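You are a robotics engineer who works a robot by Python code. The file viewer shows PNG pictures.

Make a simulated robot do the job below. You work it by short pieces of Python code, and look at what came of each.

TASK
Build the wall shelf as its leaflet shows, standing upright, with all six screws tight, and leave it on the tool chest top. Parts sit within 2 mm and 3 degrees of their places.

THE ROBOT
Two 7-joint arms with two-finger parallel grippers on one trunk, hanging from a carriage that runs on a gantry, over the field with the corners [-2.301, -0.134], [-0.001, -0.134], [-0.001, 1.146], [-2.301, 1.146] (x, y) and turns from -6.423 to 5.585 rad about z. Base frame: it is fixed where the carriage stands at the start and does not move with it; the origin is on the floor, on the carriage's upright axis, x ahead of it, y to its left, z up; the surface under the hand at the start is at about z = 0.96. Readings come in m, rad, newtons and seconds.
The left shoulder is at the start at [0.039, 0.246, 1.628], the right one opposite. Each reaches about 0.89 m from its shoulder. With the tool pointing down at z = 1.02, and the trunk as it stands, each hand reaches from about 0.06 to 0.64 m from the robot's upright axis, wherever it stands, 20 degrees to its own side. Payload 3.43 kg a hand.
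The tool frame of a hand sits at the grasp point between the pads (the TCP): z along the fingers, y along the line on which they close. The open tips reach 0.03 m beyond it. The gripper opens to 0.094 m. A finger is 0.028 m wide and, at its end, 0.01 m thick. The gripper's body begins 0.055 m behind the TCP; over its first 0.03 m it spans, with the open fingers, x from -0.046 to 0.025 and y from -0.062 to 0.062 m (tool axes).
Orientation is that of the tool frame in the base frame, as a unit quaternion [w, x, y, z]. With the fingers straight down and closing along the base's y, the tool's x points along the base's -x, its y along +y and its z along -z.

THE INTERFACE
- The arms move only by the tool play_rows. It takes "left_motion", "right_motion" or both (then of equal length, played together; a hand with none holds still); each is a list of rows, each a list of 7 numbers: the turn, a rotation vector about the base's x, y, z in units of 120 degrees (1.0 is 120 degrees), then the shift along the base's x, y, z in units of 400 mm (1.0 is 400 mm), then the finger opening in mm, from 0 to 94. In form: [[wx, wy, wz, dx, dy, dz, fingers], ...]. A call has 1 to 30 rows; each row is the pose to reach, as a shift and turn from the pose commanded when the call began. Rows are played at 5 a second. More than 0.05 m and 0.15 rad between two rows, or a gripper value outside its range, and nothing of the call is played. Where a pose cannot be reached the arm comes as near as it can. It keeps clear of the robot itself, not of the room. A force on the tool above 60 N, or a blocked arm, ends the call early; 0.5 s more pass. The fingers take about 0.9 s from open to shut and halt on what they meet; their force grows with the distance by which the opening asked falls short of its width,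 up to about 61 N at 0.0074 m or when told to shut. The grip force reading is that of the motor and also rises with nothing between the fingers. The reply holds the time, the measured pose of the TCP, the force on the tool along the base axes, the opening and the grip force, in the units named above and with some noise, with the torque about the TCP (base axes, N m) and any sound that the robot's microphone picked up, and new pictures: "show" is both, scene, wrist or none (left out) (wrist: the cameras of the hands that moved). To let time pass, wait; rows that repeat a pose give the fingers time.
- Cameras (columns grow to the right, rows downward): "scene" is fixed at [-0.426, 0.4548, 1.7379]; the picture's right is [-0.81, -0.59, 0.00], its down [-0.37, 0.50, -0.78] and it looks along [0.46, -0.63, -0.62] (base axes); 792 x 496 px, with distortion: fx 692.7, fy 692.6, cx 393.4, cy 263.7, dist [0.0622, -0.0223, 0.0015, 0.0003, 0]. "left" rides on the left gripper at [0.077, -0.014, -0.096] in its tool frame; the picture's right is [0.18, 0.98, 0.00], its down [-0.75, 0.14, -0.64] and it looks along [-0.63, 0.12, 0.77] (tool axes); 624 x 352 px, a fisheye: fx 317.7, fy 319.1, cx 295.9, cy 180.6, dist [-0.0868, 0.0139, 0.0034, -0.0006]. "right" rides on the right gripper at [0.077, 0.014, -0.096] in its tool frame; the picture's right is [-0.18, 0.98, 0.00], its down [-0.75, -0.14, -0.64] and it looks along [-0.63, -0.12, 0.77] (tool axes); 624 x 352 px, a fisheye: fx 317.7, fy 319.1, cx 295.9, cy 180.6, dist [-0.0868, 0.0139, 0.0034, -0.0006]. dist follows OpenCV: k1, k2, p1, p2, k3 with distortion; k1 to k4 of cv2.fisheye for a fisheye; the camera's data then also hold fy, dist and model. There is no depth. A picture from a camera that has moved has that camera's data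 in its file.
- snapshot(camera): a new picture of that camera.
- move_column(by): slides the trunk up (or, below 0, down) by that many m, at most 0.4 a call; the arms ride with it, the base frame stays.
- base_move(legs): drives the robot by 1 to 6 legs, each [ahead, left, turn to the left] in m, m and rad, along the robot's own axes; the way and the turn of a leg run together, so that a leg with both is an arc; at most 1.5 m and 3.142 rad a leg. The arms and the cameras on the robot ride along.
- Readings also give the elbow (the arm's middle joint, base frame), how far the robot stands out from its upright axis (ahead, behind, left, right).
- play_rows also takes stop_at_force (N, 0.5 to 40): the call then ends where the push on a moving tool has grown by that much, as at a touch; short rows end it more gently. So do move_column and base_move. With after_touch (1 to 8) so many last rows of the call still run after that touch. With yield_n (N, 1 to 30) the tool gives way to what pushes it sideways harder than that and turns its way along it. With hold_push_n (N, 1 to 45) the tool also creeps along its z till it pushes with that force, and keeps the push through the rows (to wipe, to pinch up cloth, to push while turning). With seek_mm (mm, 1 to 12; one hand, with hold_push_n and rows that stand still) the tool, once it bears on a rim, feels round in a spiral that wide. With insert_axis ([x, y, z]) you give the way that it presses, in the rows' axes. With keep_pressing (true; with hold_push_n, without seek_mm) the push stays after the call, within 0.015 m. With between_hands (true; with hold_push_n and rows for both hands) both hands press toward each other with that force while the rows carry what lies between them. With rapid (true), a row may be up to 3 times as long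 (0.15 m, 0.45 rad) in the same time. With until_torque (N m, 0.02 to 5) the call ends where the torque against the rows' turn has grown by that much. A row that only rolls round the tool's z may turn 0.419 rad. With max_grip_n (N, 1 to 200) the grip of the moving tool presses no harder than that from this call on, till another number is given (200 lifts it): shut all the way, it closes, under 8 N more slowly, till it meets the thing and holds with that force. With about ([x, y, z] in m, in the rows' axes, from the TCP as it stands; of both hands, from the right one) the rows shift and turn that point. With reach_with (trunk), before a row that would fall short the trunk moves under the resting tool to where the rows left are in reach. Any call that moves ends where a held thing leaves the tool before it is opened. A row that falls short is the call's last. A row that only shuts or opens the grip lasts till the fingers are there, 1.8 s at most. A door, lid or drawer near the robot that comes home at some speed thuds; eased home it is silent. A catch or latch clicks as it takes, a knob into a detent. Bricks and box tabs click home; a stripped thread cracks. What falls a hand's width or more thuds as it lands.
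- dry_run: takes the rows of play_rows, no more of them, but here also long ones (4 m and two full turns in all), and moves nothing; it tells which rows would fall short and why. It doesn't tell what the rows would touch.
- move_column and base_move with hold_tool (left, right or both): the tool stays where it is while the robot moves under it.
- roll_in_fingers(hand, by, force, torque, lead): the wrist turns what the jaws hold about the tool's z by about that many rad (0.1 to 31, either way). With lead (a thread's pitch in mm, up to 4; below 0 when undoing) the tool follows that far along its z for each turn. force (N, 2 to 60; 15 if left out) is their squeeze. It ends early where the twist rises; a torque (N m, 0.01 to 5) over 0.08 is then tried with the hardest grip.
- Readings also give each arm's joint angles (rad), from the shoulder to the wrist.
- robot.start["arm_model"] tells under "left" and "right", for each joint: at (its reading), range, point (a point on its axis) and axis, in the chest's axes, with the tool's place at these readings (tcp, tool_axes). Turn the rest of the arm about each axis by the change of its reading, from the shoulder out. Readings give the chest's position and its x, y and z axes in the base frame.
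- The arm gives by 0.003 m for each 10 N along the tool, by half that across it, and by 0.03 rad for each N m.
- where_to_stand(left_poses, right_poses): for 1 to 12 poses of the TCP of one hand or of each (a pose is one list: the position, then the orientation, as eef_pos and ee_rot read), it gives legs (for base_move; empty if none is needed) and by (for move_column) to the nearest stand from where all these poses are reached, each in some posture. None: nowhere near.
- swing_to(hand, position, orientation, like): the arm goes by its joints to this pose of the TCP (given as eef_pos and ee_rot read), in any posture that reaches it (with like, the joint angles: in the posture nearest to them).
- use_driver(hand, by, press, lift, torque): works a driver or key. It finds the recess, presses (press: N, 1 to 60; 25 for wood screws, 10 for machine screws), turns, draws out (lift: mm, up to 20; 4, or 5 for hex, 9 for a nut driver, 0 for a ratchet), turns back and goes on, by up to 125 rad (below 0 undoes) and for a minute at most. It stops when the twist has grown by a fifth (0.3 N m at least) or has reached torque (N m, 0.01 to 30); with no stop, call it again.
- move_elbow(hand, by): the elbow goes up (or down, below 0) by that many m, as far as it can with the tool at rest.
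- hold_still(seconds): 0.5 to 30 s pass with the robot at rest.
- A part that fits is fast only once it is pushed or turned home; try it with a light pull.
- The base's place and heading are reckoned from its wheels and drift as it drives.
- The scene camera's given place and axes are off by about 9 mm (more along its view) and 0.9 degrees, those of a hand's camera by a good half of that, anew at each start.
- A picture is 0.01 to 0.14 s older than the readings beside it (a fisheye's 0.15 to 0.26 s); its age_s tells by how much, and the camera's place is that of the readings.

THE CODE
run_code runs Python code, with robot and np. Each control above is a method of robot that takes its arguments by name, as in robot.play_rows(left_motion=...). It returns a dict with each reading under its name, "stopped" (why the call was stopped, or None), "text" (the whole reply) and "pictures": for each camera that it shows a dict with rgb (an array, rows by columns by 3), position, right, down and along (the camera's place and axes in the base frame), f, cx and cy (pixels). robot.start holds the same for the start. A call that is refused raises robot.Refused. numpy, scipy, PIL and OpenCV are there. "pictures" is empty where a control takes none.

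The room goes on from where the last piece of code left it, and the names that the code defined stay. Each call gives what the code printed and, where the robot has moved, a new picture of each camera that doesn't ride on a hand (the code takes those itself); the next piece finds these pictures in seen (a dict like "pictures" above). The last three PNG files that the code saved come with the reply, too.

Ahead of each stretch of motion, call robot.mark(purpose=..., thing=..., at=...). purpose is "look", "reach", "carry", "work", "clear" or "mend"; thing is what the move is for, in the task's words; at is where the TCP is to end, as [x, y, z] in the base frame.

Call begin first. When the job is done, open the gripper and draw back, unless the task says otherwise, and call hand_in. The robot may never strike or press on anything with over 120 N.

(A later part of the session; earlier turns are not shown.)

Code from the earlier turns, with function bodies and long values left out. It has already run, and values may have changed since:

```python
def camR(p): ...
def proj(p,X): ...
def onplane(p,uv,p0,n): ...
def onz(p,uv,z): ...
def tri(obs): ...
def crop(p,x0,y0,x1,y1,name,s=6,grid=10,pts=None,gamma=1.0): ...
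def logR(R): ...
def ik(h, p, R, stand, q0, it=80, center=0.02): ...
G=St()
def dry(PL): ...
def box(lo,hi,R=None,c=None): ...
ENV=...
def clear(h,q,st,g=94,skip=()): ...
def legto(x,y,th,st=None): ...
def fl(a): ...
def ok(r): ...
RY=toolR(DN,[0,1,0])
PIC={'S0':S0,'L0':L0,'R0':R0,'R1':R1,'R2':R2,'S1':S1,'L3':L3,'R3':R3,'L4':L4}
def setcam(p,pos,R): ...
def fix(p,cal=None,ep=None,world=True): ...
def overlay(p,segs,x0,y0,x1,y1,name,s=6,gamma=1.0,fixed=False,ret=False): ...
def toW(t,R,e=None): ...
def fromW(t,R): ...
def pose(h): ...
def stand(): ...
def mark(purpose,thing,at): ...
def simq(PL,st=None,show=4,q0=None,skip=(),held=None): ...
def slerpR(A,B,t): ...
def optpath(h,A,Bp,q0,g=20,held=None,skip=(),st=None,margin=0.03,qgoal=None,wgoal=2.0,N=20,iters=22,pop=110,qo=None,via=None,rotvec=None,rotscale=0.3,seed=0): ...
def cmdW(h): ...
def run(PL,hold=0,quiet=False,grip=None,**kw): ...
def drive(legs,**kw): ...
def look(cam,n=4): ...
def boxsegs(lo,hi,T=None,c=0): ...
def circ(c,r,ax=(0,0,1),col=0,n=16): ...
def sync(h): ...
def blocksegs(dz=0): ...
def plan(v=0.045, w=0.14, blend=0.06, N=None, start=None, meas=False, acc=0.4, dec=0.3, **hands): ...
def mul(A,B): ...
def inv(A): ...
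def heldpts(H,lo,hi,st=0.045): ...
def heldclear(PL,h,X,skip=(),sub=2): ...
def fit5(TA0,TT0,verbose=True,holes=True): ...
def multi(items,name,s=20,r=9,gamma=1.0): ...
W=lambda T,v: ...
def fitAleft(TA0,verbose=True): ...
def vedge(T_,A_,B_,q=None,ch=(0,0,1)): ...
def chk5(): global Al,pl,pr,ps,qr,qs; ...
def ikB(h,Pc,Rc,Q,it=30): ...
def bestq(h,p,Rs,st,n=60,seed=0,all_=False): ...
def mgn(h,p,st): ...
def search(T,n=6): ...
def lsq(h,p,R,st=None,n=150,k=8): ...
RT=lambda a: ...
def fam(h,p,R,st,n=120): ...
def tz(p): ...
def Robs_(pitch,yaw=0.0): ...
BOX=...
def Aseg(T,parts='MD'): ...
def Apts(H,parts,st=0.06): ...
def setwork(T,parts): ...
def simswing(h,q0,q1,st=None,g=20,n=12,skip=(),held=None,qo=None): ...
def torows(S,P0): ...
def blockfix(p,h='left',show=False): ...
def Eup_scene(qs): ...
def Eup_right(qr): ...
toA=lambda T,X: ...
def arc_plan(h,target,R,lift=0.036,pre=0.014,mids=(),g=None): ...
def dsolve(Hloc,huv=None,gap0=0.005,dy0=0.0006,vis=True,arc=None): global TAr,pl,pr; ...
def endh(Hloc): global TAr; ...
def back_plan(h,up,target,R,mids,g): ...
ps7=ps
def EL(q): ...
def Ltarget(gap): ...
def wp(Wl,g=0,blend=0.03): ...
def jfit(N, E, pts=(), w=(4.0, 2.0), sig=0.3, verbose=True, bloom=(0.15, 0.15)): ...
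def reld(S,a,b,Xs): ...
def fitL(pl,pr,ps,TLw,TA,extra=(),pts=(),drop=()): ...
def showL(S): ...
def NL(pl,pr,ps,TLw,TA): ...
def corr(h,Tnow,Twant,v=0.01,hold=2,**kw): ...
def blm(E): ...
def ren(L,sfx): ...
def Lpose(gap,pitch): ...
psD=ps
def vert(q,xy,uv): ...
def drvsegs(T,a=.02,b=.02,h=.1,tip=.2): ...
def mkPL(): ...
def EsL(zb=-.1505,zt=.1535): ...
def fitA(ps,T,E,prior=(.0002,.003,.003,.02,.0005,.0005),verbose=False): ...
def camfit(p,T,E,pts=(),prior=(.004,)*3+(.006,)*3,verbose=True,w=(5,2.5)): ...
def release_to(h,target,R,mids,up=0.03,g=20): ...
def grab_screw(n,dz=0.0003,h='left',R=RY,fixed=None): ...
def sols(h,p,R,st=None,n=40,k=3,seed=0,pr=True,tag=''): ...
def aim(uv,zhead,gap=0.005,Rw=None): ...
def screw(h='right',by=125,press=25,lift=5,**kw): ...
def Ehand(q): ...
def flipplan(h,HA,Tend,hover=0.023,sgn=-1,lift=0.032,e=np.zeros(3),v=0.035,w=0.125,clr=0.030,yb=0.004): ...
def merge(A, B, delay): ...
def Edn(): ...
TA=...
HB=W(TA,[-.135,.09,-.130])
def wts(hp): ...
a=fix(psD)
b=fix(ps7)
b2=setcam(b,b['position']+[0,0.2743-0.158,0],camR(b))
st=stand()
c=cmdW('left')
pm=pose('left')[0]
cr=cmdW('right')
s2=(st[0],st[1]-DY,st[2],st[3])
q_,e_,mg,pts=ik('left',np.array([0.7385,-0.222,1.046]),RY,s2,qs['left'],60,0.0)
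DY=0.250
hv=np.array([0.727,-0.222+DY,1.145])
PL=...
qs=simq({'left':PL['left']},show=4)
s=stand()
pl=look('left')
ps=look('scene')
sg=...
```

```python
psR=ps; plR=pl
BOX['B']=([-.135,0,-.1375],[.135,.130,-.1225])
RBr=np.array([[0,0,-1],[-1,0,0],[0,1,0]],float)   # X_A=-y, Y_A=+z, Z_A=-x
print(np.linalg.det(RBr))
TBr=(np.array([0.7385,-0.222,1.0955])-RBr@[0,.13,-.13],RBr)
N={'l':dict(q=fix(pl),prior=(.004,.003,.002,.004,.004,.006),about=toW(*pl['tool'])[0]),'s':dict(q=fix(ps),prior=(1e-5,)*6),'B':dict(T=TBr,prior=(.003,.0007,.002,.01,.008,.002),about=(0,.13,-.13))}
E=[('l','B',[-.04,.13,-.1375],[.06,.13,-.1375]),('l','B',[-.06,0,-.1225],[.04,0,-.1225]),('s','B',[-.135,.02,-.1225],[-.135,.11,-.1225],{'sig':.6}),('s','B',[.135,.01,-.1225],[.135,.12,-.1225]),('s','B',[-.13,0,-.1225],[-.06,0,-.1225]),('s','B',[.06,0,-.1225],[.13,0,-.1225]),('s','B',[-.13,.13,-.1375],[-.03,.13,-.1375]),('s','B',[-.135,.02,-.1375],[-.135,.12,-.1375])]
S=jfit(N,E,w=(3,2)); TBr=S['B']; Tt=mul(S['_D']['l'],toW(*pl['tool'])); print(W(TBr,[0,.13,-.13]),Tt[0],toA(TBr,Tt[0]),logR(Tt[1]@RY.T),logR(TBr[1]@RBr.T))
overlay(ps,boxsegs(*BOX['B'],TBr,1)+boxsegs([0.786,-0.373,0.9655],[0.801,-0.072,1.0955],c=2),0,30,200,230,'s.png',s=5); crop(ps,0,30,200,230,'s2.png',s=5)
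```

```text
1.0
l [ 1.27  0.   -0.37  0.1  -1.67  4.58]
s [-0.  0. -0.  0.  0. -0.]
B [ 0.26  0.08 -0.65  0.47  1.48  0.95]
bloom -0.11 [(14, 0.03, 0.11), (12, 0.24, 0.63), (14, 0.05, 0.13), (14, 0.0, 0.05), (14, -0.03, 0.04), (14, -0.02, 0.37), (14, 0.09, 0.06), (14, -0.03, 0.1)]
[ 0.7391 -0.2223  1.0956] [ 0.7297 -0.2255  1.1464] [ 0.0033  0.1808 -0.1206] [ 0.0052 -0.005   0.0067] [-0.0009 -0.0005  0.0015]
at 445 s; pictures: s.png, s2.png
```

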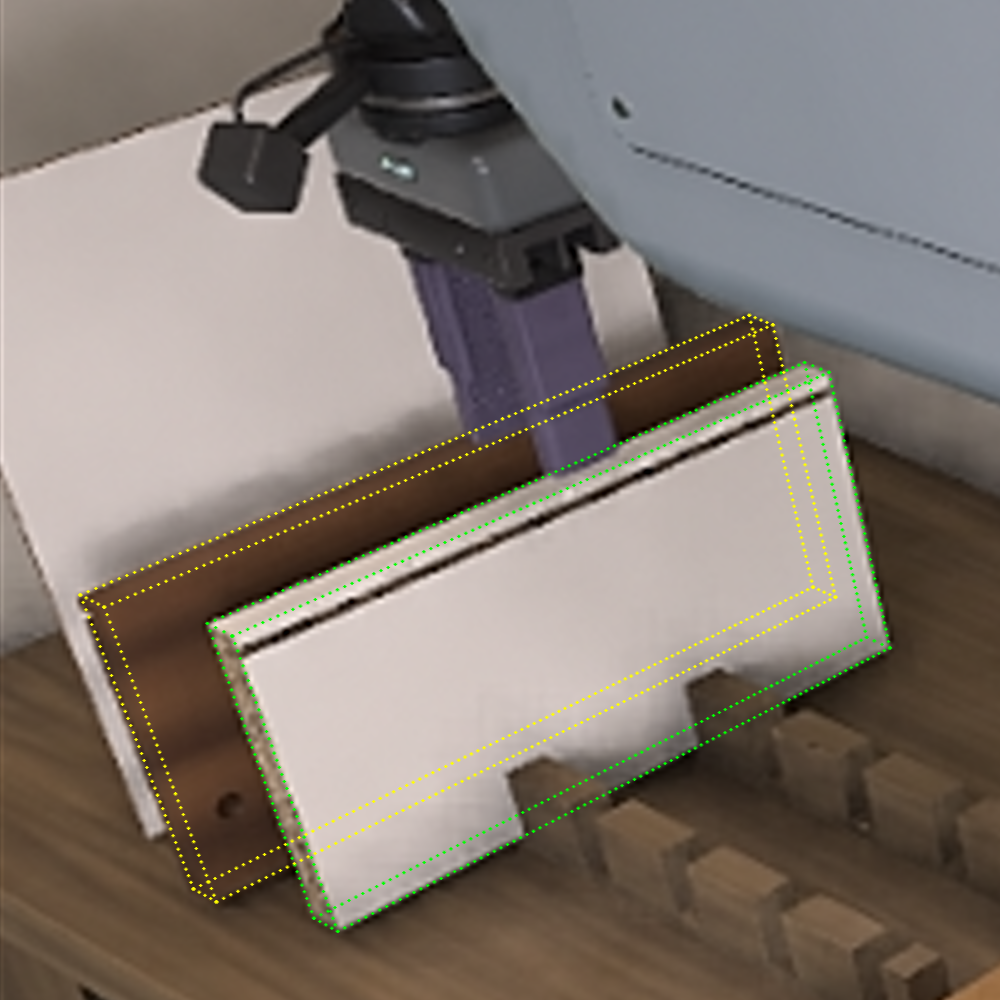

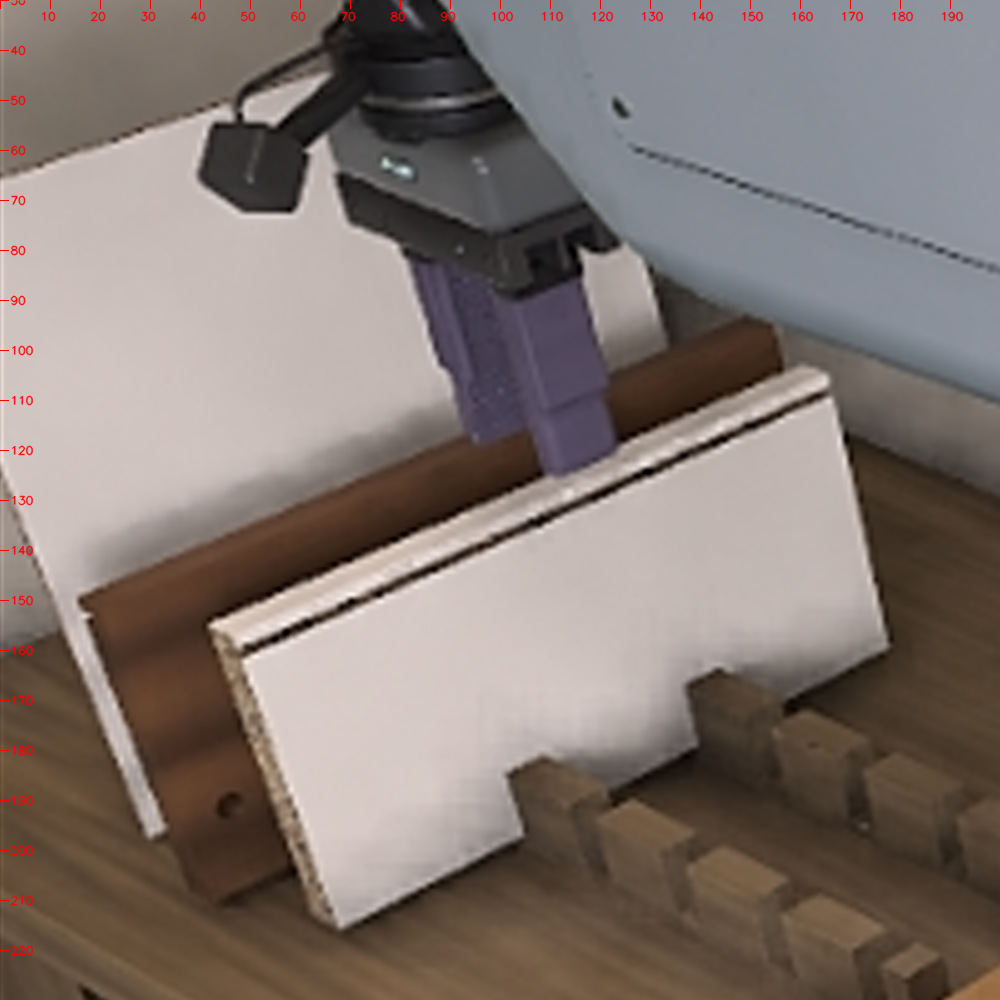

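```python
qs_=fix(psR); print(onz(qs_,[(30.0,197.7)],0.9655))
for x in(0.81,0.82,0.83,0.84): print(x,onplane(qs_,[(30,197.7),(0.5,123),(0.5,64.7),(64,44.3),(128.5,78),(133,98)],[x,0,0],[1,0,0])[:,1:].round(4).tolist())
for k in PIC:
    qq=fix(PIC[k]); P_=np.array([[0.83,-0.08,1.24],[0.83,-0.35,1.24],[0.83,-0.08,0.97]]); 
    if PIC[k]['cam']!='scene' and ((P_-qq['position'])@qq['along']).min()>0.05: print(k,qq['position'].round(2),proj(qq,P_).round(0).tolist())
```

```text
[[ 0.8462 -0.0826  0.9655]]
0.81 [[-0.0674, 0.9876], [-0.067, 1.147], [-0.1031, 1.2434], [-0.2255, 1.2426], [-0.3383, 1.1384], [-0.337, 1.0949]]
0.82 [[-0.0716, 0.9815], [-0.0712, 1.1421], [-0.1076, 1.2394], [-0.231, 1.2386], [-0.3447, 1.1335], [-0.3434, 1.0896]]
0.83 [[-0.0758, 0.9754], [-0.0753, 1.1373], [-0.112, 1.2353], [-0.2364, 1.2345], [-0.351, 1.1286], [-0.3497, 1.0844]]
0.84 [[-0.0799, 0.9693], [-0.0795, 1.1325], [-0.1165, 1.2313], [-0.2419, 1.2305], [-0.3574, 1.1237], [-0.3561, 1.0791]]
L0 [ 0.45 -0.02  1.38] [[195.0, 328.0], [36.0, 278.0], [225.0, 186.0]]
R0 [ 0.29 -0.38  1.1 ] [[536.0, 456.0], [383.0, 507.0], [513.0, 334.0]]
R1 [ 0.35 -0.37  1.27] [[516.0, 269.0], [366.0, 306.0], [476.0, 133.0]]
R2 [ 0.16 -0.16  1.22] [[-3.0, 275.0], [-110.0, 255.0], [7.0, 141.0]]
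L3 [ 0.   -0.29  1.38] [[718.0, 127.0], [661.0, 222.0], [645.0, 64.0]]
R3 [-0.16  0.    1.22] [[401.0, 258.0], [319.0, 270.0], [388.0, 174.0]]
L4 [ 0.51 -0.07  1.27] [[685.0, 221.0], [513.0, 375.0], [541.0, 68.0]]
R9 [-0.16  0.    1.22] [[401.0, 258.0], [319.0, 271.0], [388.0, 174.0]]
L9 [0.09 0.06 1.12] [[162.0, 404.0], [128.0, 309.0], [266.0, 371.0]]
R23 [-0.16  0.    1.22] [[400.0, 258.0], [319.0, 270.0], [387.0, 174.0]]
R50 [-0.31 -0.04  1.23] [[420.0, 87.0], [349.0, 95.0], [406.0, 15.0]]
at 445 s; pictures: none, as the robot has not moved
```

```python
ENV['back']=box([0.835,-0.365,0.9],[0.86,-0.078,1.235])
c=cmdW('left'); want=(W(TBr,[0.0,0.080,-0.130]),RY); D=mul(want,inv(Tt)); pg,Rg_=mul(D,c); print(pg-c[0])
PL=plan(v=0.035,blend=0.01,left=[(np.r_[pg[:2],c[0][2]-0.016],Rg_,34),(pg,Rg_,34)]); r=dry(PL)
ok(run(PL,grip={'left':0}))
pl=look('left'); ps=look('scene')
Tl=toW(*pl['tool']); HBd=mul(inv(Tl),TBr); print(inv(HBd)[0])
overlay(ps,boxsegs(*BOX['B'],TBr,1)+boxsegs([-.014,-.025,-.05],[.014,-.0097,.03],Tl,0),30,70,200,230,'s.png',s=5); overlay(pl,boxsegs(*BOX['B'],TBr,1),180,0,520,260,'l.png',s=3)
```

```text
[ 0.0094  0.0032 -0.1008]
5 rows; dry: every row is in reach
t 447.9 stopped: None
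  > left joints allow a turn about the tool's z of: [4.712, -6.109]
  > stops so far: 1
  left p [0.7387, -0.2191, 1.0475] F [0.4, 0.7, -0.4] T [-0.02, -0.08, 0.0] open 0.0191 gf 60.8 q [0.464, 1.016, -0.798, 0.367, -1.023, 0.047, 0.663] el [0.5245, -0.103, 1.4599]
  pose left [ 0.738  -0.2219  1.0468] err [-0.5  0.4  1.3  7.7 -3.1 -1.6]
[-0.0004  0.0813 -0.1289]
at 448 s; pictures: scene, s.png, l.png
```

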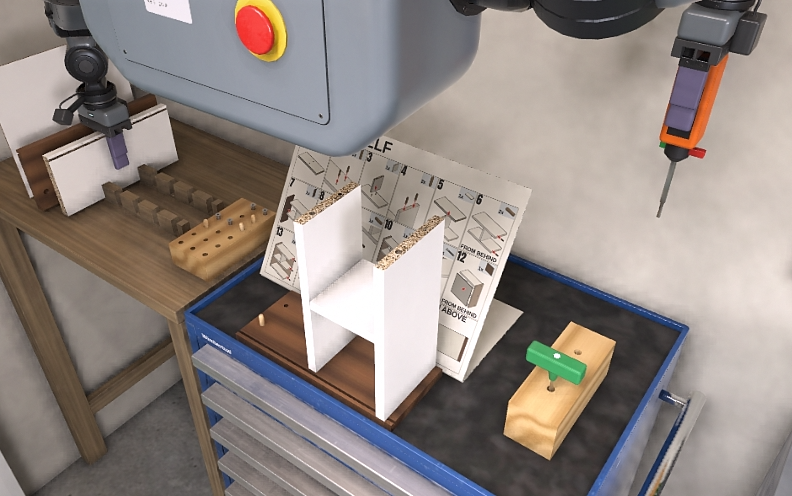

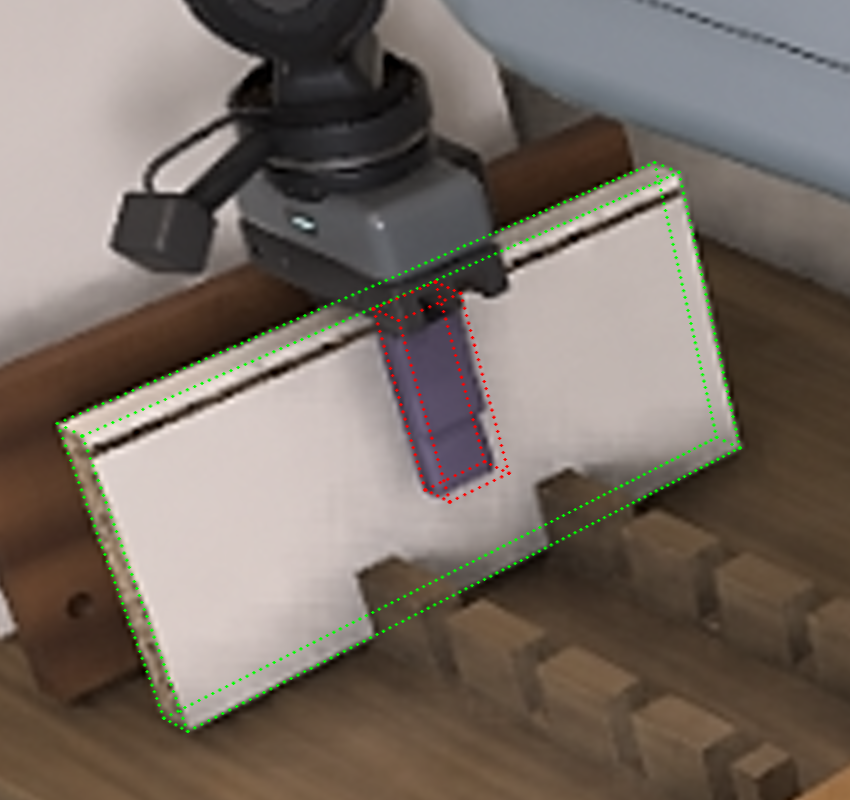

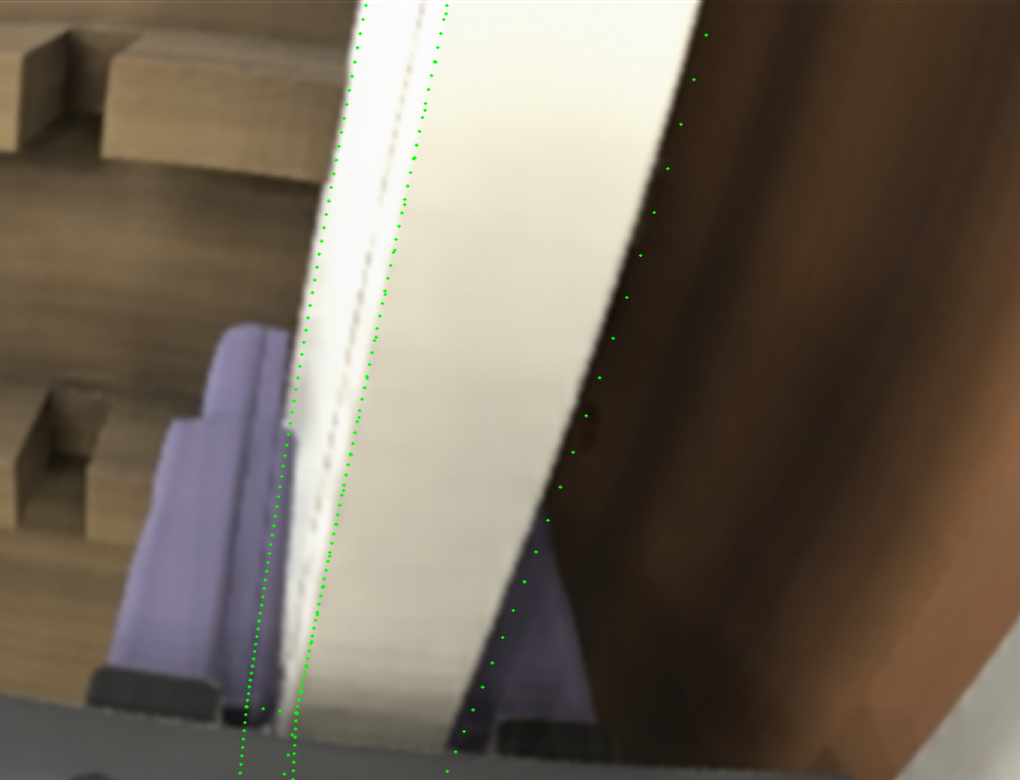

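```python
HBd=(HBd[0]+[0,-0.0008,0],HBd[1]); G.held['left']=heldpts(HBd,*BOX['B'],0.05)
tp=mul((TA[0]+[0,0,0.029],TA[1]),inv(HBd)); print(tp[0],tp[1].round(3))
s=stand(); S1=(s[0],0.270,s[2],s[3]); p0,R0=cmdW('left'); A=(p0+[0,0.270-s[1],0.065],R0)
qa=ik('left',p0+[0,0,0.065],R0,s,np.array(G.r['left_joint angles']),30,0.0)[0]; print(qa)
qg=sols('left',tp[0],tp[1],S1)[0][1]
Wp=optpath('left',A,(tp[0]+[0.004,0.0,0.02],tp[1]),qa,g=20,held=G.held['left'],st=S1,margin=0.03,via=[0,0.02,0.05],qgoal=qg,wgoal=0.5,rotscale=0.15)
PLc=plan(start={'left':(A[0],A[1],0.0)},left=wp(Wp)+[(tp[0],tp[1],0,0.02,0.015)])
qs=simq(PLc,st=S1,q0={'left':qa},show=2); heldclear(PLc,'left',heldpts(HBd,*BOX['B'],0.015))
```

```text
[ 0.2089 -0.091   1.1381] [[ 0.01   1.    -0.003]
 [-0.001 -0.003 -1.   ]
 [-1.     0.01   0.001]]
[ 0.1648  1.2375 -0.5272  0.8272 -1.0924 -0.0087  0.888 ]
  mg0.71 [-0.44  0.36 -0.61  1.64  0.71  0.37  0.31] el[0.34 0.36 1.33] | mg0.49 [-0.58  0.08 -0.21  1.68  0.2   0.47  0.03] el[0.26 0.4  1.33] | mg0.31 [-0.16  0.56 -1.11  1.57  1.16  0.16  0.55] el[0.4  0.28 1.33] 
opt cost 4.99 min clear 0.031 q end [-0.45  0.41 -0.63  1.72  0.73  0.32  0.31]
left
  1 [0.705 0.007 1.102] e0.000 mg0.51 [-0.01  1.27 -0.44  1.03 -0.96  0.02  1.01] el[0.56 0.23 1.52] rack 0.075 oth0.38 cg0.184 | held comb 0.045
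  3 [ 0.631 -0.031  1.098] e0.000 mg0.80 [-0.3   1.31 -0.31  1.37 -0.66 -0.    1.18] el[0.57 0.26 1.53] table 0.103 oth0.38 cg0.183 | held table 0.050
  5 [ 0.552 -0.057  1.114] e0.000 mg0.59 [-0.56  1.36 -0.21  1.66 -0.34 -0.12  1.28] el[0.57 0.27 1.55] block 0.103 oth0.38 cg0.183 | held table 0.043
  7 [ 0.471 -0.068  1.139] e0.000 mg0.42 [-0.74  1.34 -0.17  1.9   0.02 -0.27  1.2 ] el[0.57 0.29 1.55] block 0.095 oth0.38 cg0.180 | held table 0.030
  9 [ 0.398 -0.069  1.156] e0.000 mg0.43 [-0.72  1.11 -0.27  2.    0.33 -0.25  0.89] el[0.54 0.34 1.49] block 0.111 oth0.38 cg0.178 | held block 0.033
  11 [ 0.327 -0.073  1.159] e0.000 mg0.53 [-0.62  0.81 -0.44  1.96  0.54 -0.07  0.58] el[0.47 0.37 1.42] block 0.123 oth0.38 cg0.182 | held rimL 0.035
  13 [ 0.253 -0.084  1.158] e0.000 mg0.64 [-0.51  0.55 -0.58  1.83  0.68  0.18  0.38] el[0.4  0.37 1.36] rimF 0.105 oth0.38 cg0.188 | held w_d3 0.040
  15 [ 0.218 -0.09   1.156] e0.000 mg0.70 [-0.46  0.43 -0.63  1.73  0.73  0.3   0.32] el[0.36 0.36 1.33] w_M 0.070 oth0.38 cg0.191 | held w_d3 0.030
  17 [ 0.209 -0.091  1.138] e0.000 mg0.72 [-0.43  0.38 -0.64  1.64  0.74  0.36  0.33] el[0.35 0.36 1.33] w_M 0.060 oth0.38 cg0.192 | held w_d3 0.021
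0:rack 43 1:comb 45 2:comb 39 3:comb 43 4:table 44 5:table 41 6:table 36 7:table 30 8:table 31 9:block 33 10:block 23 11:block 32 12:rimL 42 13:w_d3 40 14:w_d3 29 15:w_d3 25 16:w_d3 14 17:w_d3 8
at 448 s; pictures: none, as the robot has not moved
```

```python
mark('carry','bottom board',tp[0])
ok(run(plan(v=0.035,left=[(p0+[0,0,0.066],R0,0)])))
s=stand(); drive([legto(s[0],0.268,s[2])])
pl=look('left'); print(pose('left')[0],cmdW('left')[0]); sync('left')
PLc=plan(left=wp(Wp)+[(tp[0]+[0,0,0.002],tp[1],0,0.02,0.015)]); heldclear(PLc,'left',heldpts(HBd,*BOX['B'],0.015)); r=dry(PLc)
overlay(pl,blocksegs(),0,0,624,352,'l.png',s=2)
```

```text
t 449.1 stopped: None
  > left joints allow a turn about the tool's z of: [4.189, -6.283]
  > stops so far: 1
  left p [0.7363, -0.2196, 1.1114] F [0.8, -0.6, -3.5] T [0.04, 0.04, 0.0] open 0.0191 gf 60.9 q [0.164, 1.255, -0.559, 0.855, -1.08, 0.007, 0.92] el [0.5619, -0.0387, 1.5134]
  pose left [ 0.7365 -0.2218  1.1111] err [-2.   0.6 -0.4  4.6 -2.   0.1]
t 451.1 stopped: None
  > stops so far: 1
  left p [0.7375, 0.0333, 1.1105] F [-0.6, -0.6, -3.0] T [0.02, -0.02, 0.02] open 0.0191 gf 60.4 q [0.166, 1.253, -0.56, 0.855, -1.08, 0.005, 0.92] el [0.5597, 0.2111, 1.512]
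  right p [-0.2675, -0.1169, 1.3961] F [-0.5, 0.6, -3.8] T [0.01, -0.02, -0.01] open 0.0458 gf 60.9 q [2.168, 1.002, -2.164, 2.292, -1.312, 0.182, -1.878] el [-0.5108, 0.0204, 1.7293]
stand [-0.0049  0.2673 -1.5195  1.628 ]
[0.7373 0.0313 1.1105] [0.7397 0.0304 1.1108]
0:rack 44 1:comb 44 2:comb 39 3:comb 45 4:table 43 5:table 40 6:table 35 7:table 30 8:table 33 9:block 28 10:block 23 11:rimL 36 12:w_L 43 13:w_d3 31 14:w_d3 26 15:w_d3 17 16:w_d3 10
17 rows; dry: every row is in reach
at 451 s; pictures: scene, l.png
```

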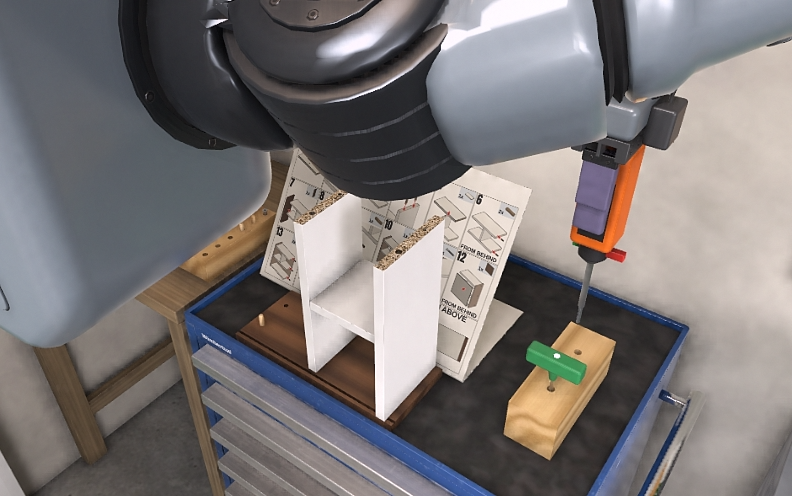

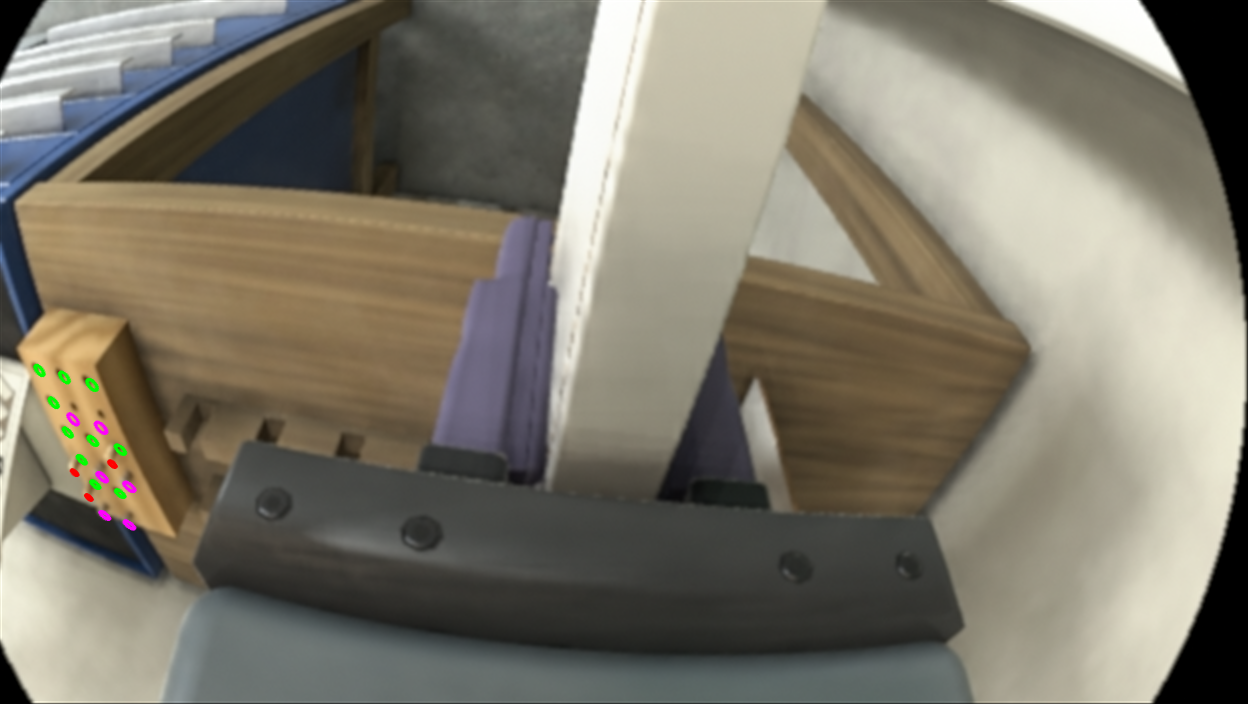

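```python
ok(run(PLc,hold=2))
pl=look('left'); ps=look('scene'); Tl=toW(*pl['tool']); TBn=mul(Tl,HBd)
dw=circ(HB,.004,col=1)+circ(HB+[0,0,.0205],.003,col=1)
sg=Aseg(TA,'MDTL')+dw+boxsegs(*BOX['B'],TBn,4)
overlay(pl,sg,0,0,624,352,'l.png',s=2); overlay(ps,dw+boxsegs(*BOX['B'],TBn,4),200,150,340,360,'s.png',s=5); crop(ps,225,280,315,350,'s2.png',s=12)
```

```text
t 455.8 stopped: None
  > left_mean force: [0.04, -0.28, -3.48]
  > right_mean force: [0.04, 0.13, -3.01]
  > left joints allow a turn about the tool's z of: [3.665, -3.142]
  > stops so far: 1
  left p [0.2099, -0.0909, 1.1404] F [0.1, -0.5, -3.4] T [0.05, 0.0, 0.01] open 0.0191 gf 61.0 q [-0.41, 0.412, -0.682, 1.651, 0.777, 0.34, 0.354] el [0.3551, 0.3521, 1.326]
  pose left [ 0.2102 -0.0908  1.1403] err [ 1.3  0.1  0.2  2.9  1.8 -1.6]
at 456 s; pictures: scene, l.png, s.png, s2.png
```

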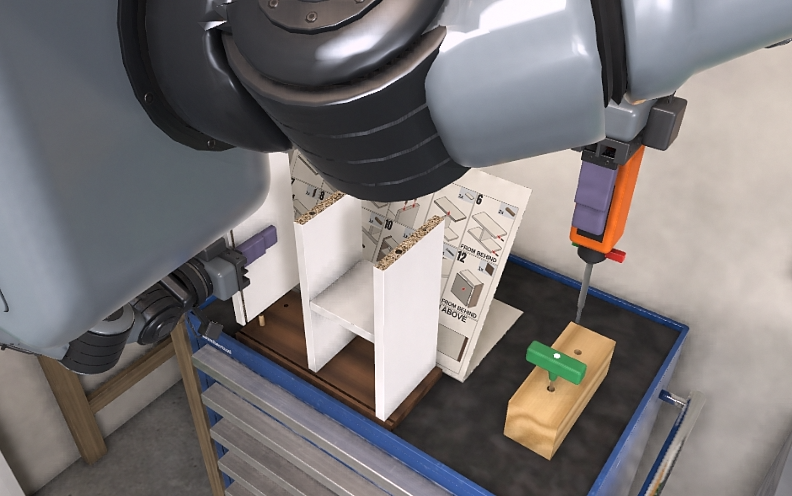

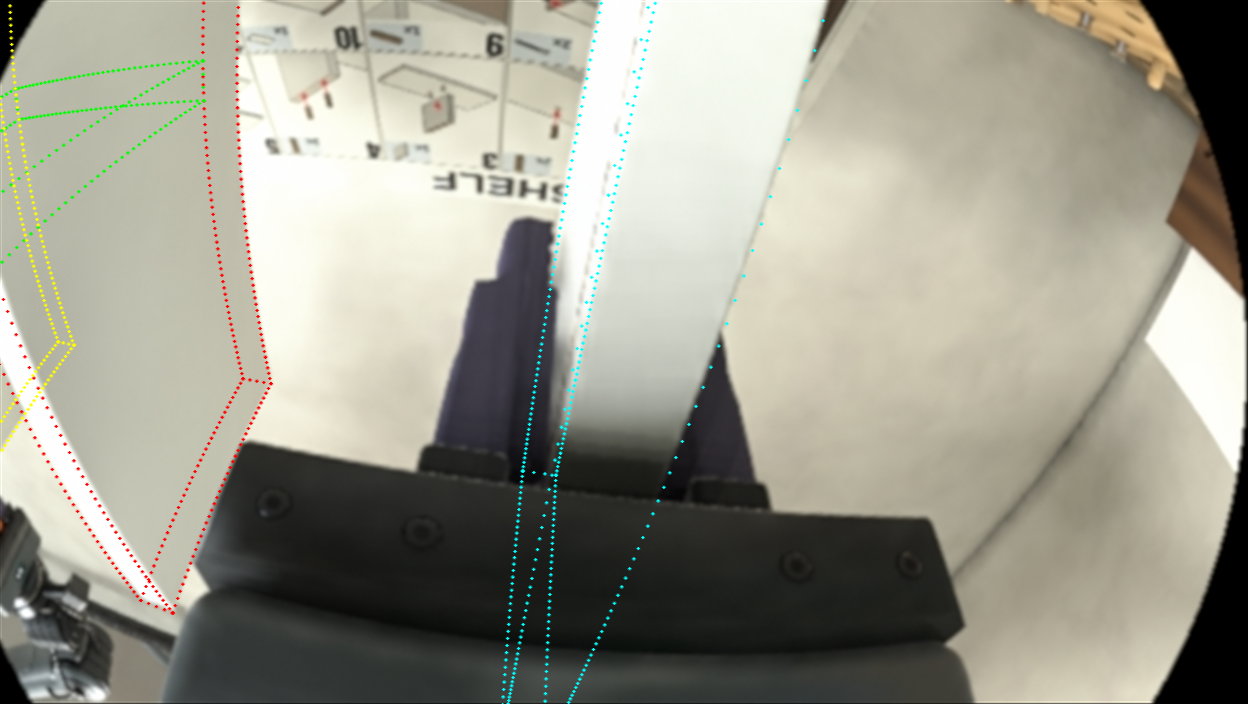

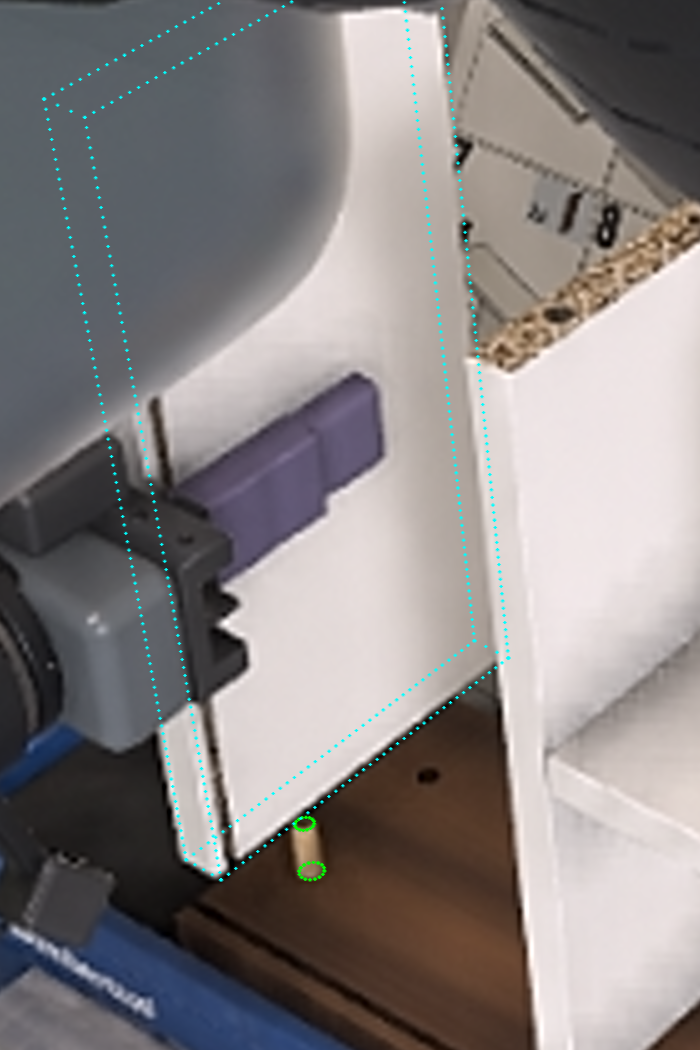

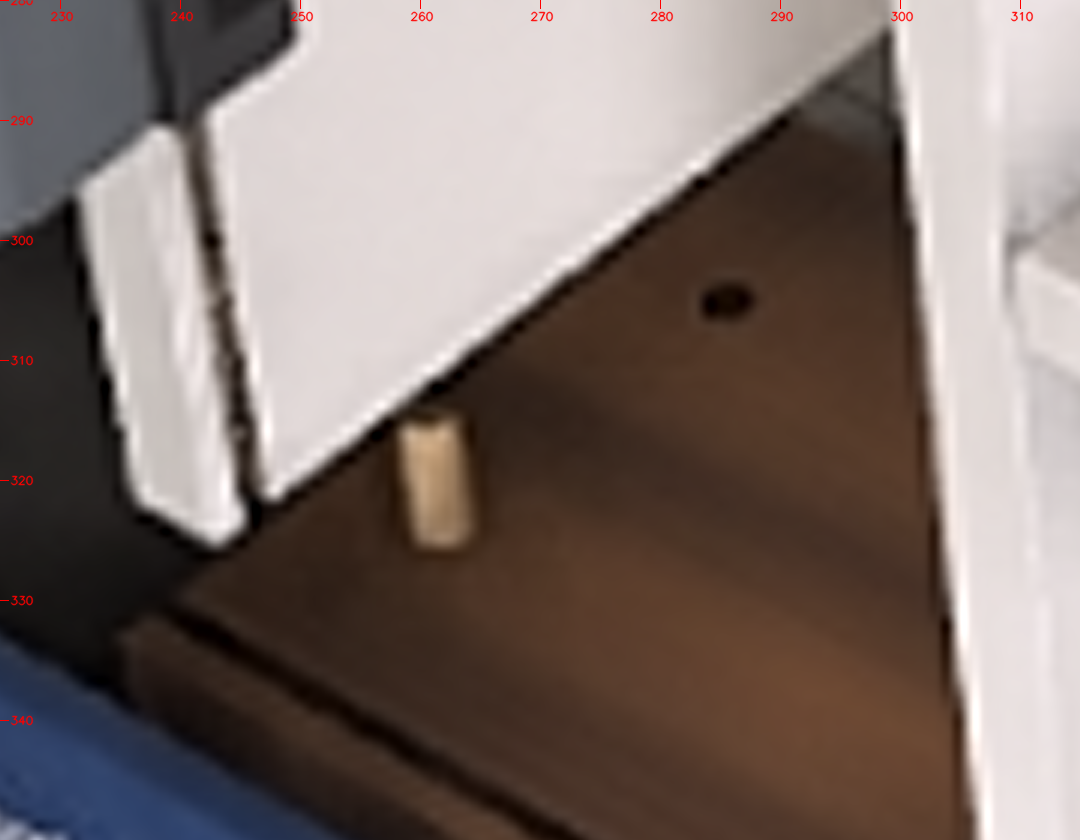

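```python
def fitB(pl,ps,pts=()):
    Tl=toW(*pl['tool']); TBn=mul(Tl,HBd)
    N={'l':dict(q=fix(pl),prior=(.003,)*3+(.006,)*3,about=Tl[0]),'s':dict(q=fix(ps),prior=(1e-5,)*6),'A':dict(T=TA,prior=(.0005,.001,.001,.005,.002,.002),about=(0,.06,0)),
       'B':dict(T=TBn,prior=(.0008,.0008,.0005,.005,.005,.005),about=(0,.1,-.13),parent='l')}
    E=[('l','A',[-.01,0,-.0075],[.13,0,-.0075]),('l','A',[.135,.003,-.0075],[.135,.03,-.0075],{'n':8}),('l','A',[.075,.117,-.0075],[.13,.117,-.0075]),('l','A',[.075,.117,.0075],[.13,.117,.0075]),
       ('l','B',[-.05,0,-.1225],[0,0,-.1225],{'sig':.6,'bl':.5}),('l','B',[-.068,.13,-.1375],[-.035,.13,-.1375],{'sig':.8}),
       ('s','B',[-.135,.015,-.1225],[-.135,.075,-.1225]),('s','B',[-.135,.1,-.1225],[-.135,.117,-.1225],{'n':6}),('s','B',[-.132,.13,-.1375],[-.09,.13,-.1375]),('s','B',[-.135,.13,-.135],[-.135,.13,-.125],{'n':5}),('s','B',[.09,0,-.1225],[.13,0,-.1225])]+Edn()+[('s','A',[-.15,.13,-.14],[-.15,.13,0])]
    P=[('s','A',[-.135,.0345,-.13],(285.6,305.0),.3),('s','A',[-.125,.09,-.13],(261.4,320.2),(.25,1.5))]+list(pts)
    return jfit(N,E,P,w=(4,2))
S=fitB(pl,ps); d=reld(S,'B','A',[[-.135,.09,-.13],[-.135,.0345,-.13],[.135,.09,-.13]])
dw=circ(W(S['A'],[-.135,.09,-.13]),.004,col=1)+circ(W(S['A'],[-.1145,.09,-.13]),.003,col=1)
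overlay(S['s'],dw+boxsegs(*BOX['B'],S['B'],4)+Aseg(S['A'],'ML'),225,280,315,350,'s2.png',s=12,fixed=True); overlay(S['l'],Aseg(S['A'],'M')+boxsegs(*BOX['B'],S['B'],4),0,0,440,330,'l.png',s=3,fixed=True)
```

```text
l [ 0.04  1.97  1.86 -0.69 -6.49  6.29]
s [-0. -0. -0.  0.  0. -0.]
A [-0.01  0.16 -0.44  0.44 -2.58  1.44]
B [ 0.07 -0.47  0.34 -1.07  0.09 -1.37]
bloom 0.06 [(13, 0.05, 0.06), (8, -0.01, 0.03), (14, -0.24, 0.1), (14, 0.2, 0.12), (14, -0.05, 0.3), (14, 0.05, 1.0), (14, -0.07, 0.06), (6, 0.08, 0.02), (14, 0.03, 0.07), (5, 0.05, 0.04), (11, -0.31, 0.7), (14, 0.22, 0.08), (14, -0.19, 0.18), (14, -0.09, 0.08), (13, -0.23, 0.53), (14, -0.18, 0.21), (14, -0.32, 0.07), (14, 0.37, 0.11), (14, -0.09, 0.08), (14, -0.08, 0.04), [-0.18, 0.22], [0.23, 0.96]]
rel (mm, part axes)
 [[32.85  1.91 -0.98]
 [32.57  1.91 -1.16]
 [32.85  0.54 -0.43]] sd [[0.98, 0.86, 0.78], [0.86, 0.86, 0.56], [0.98, 0.68, 0.9]] rot [ 3.1 -2.  -5.1]
at 456 s; pictures: s2.png, l.png
```

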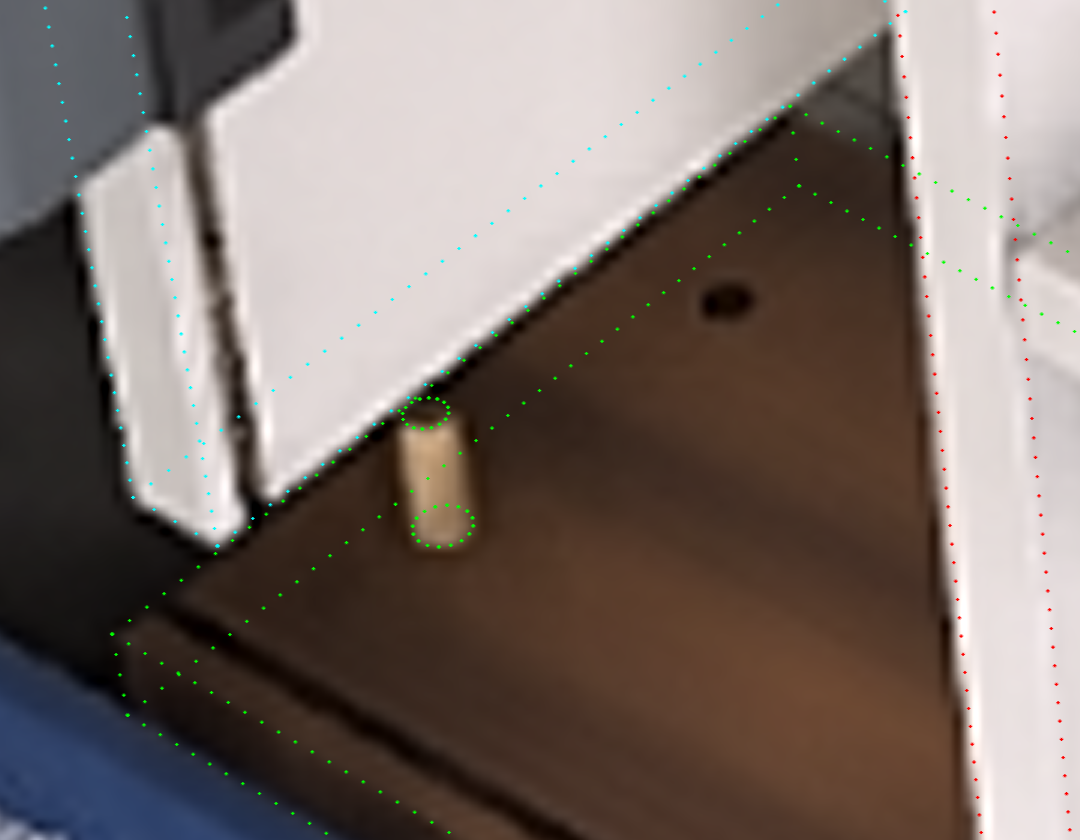

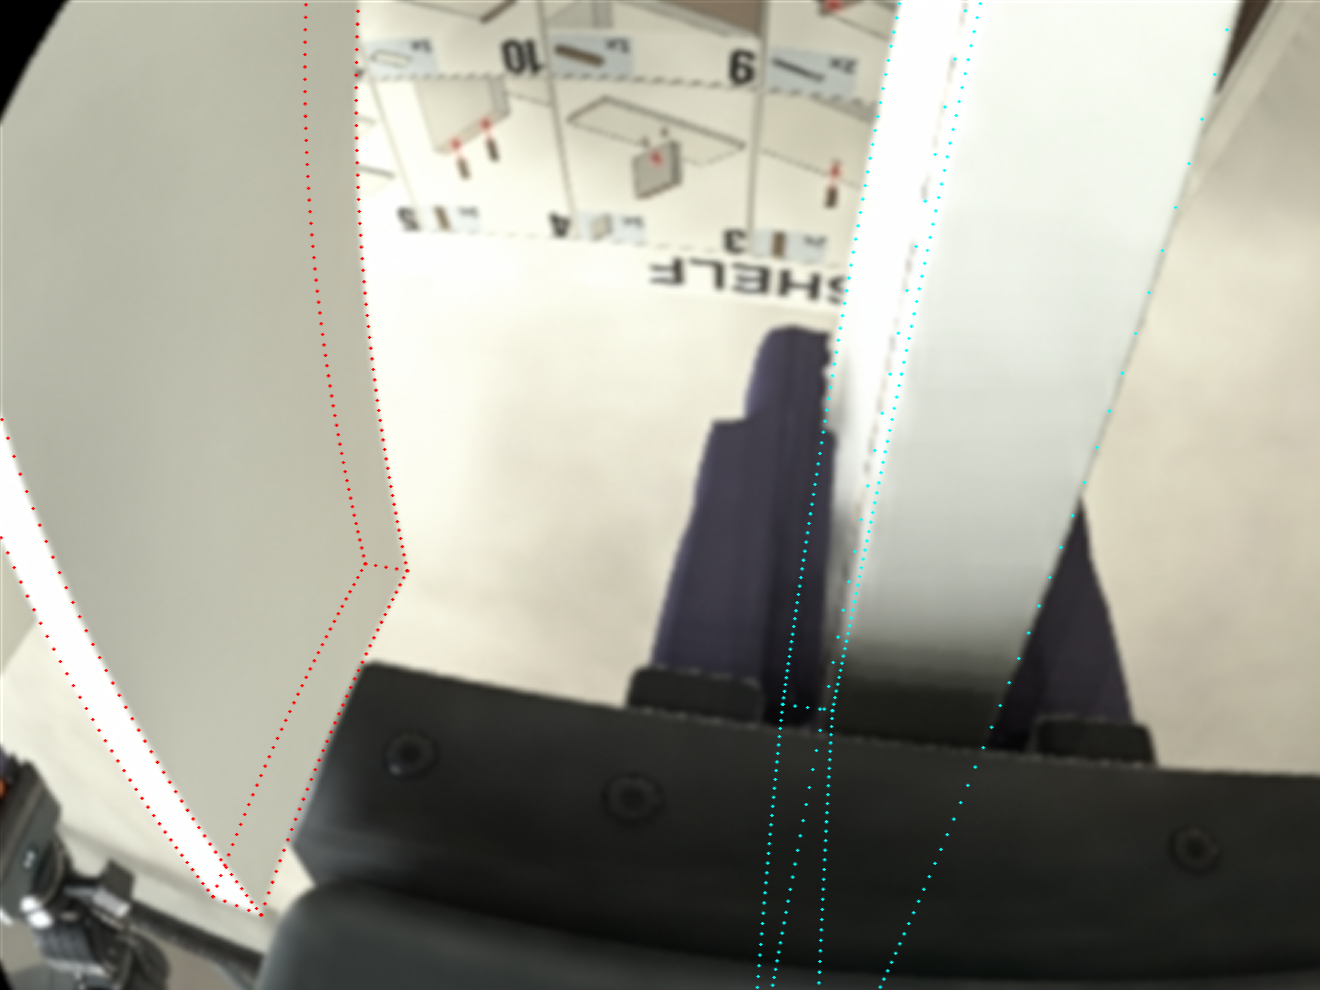

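```python
A_=S['A']; Bn=S['B']; c0=cmdW('left'); z0=pose('left')[0][2]
def Bpose(gap): return mul(mul(mul(A_,(np.array([gap,0,0]),np.eye(3))),inv(Bn)),c0)
Sx=[Bpose(g_)+(0.0,) for g_ in(.029,.025,.023,.0215,.020,.018,.016,.014,.012,.010)]
print(((Sx[0][0]-c0[0])*1000).round(1))
mark('work','bottom board',Bpose(0)[0])
r=run({'left':((c0[0],c0[1],0.0),Sx)},stop_at_force=9); print('down',z0-pose('left')[0][2])
pl=look('left'); ps=look('scene'); S=fitB(pl,ps); d=reld(S,'B','A',[[-.135,.09,-.13],[-.135,.0345,-.13],[.135,.09,-.13]])
crop(ps,225,280,315,350,'s2.png',s=12)
```

```text
[-0.7 -1.3 -3.8]
t 458.4 stopped: stopped in row 10 (left hand): the force on the tool changed by as much as was asked; the commanded pose now lies on the row's line, as far along as the tool got
  > left joints allow a turn about the tool's z of: [3.665, -3.142]
  > stops so far: 1
  > stopped in row 10 (left hand): the force on the tool changed by as much as was asked; the commanded pose now lies on the row's line, as far along as the tool got
  left p [0.2094, -0.0924, 1.1222] F [1.9, -0.5, -4.4] T [0.13, 0.0, -0.03] open 0.0191 gf 60.8 q [-0.389, 0.377, -0.677, 1.571, 0.771, 0.384, 0.375] el [0.3416, 0.3447, 1.3213]
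  pose left [ 0.2088 -0.0918  1.1224] err [0. 0. 0. 0. 0. 0.]
down 0.017882225630563298
l [ 0.4   0.54  1.11  0.52 -7.1   4.41]
s [-0. -0. -0.  0.  0. -0.]
A [-0.02  0.2  -0.39  1.37 -3.11  1.42]
B [ 0.2  -0.05  0.26 -0.97  1.45  1.03]
bloom 0.12 [(14, 0.0, 0.07), (4, -0.01, 0.01), (13, -0.27, 0.48), (14, 0.22, 0.15), (14, 0.02, 0.28), (13, 0.15, 0.94), (14, -0.04, 0.05), (6, 0.12, 0.05), (14, 0.04, 0.09), (5, 0.07, 0.06), (13, 0.01, 0.36), (14, 0.25, 0.08), (14, -0.24, 0.17), (14, -0.09, 0.1), (12, -0.2, 0.58), (14, -0.15, 0.24), (14, -0.23, 0.08), (14, 0.35, 0.12), (14, -0.03, 0.09), (14, -0.1, 0.05), [-0.09, 0.2], [0.3, 0.93]]
rel (mm, part axes)
 [[14.3  -0.58  0.27]
 [14.2  -0.58  0.24]
 [14.3  -1.08  0.3 ]] sd [[0.87, 0.67, 0.58], [0.79, 0.67, 0.47], [0.87, 0.67, 1.01]] rot [ 0.6 -0.1 -1.8]
at 458 s; pictures: scene, s2.png
```

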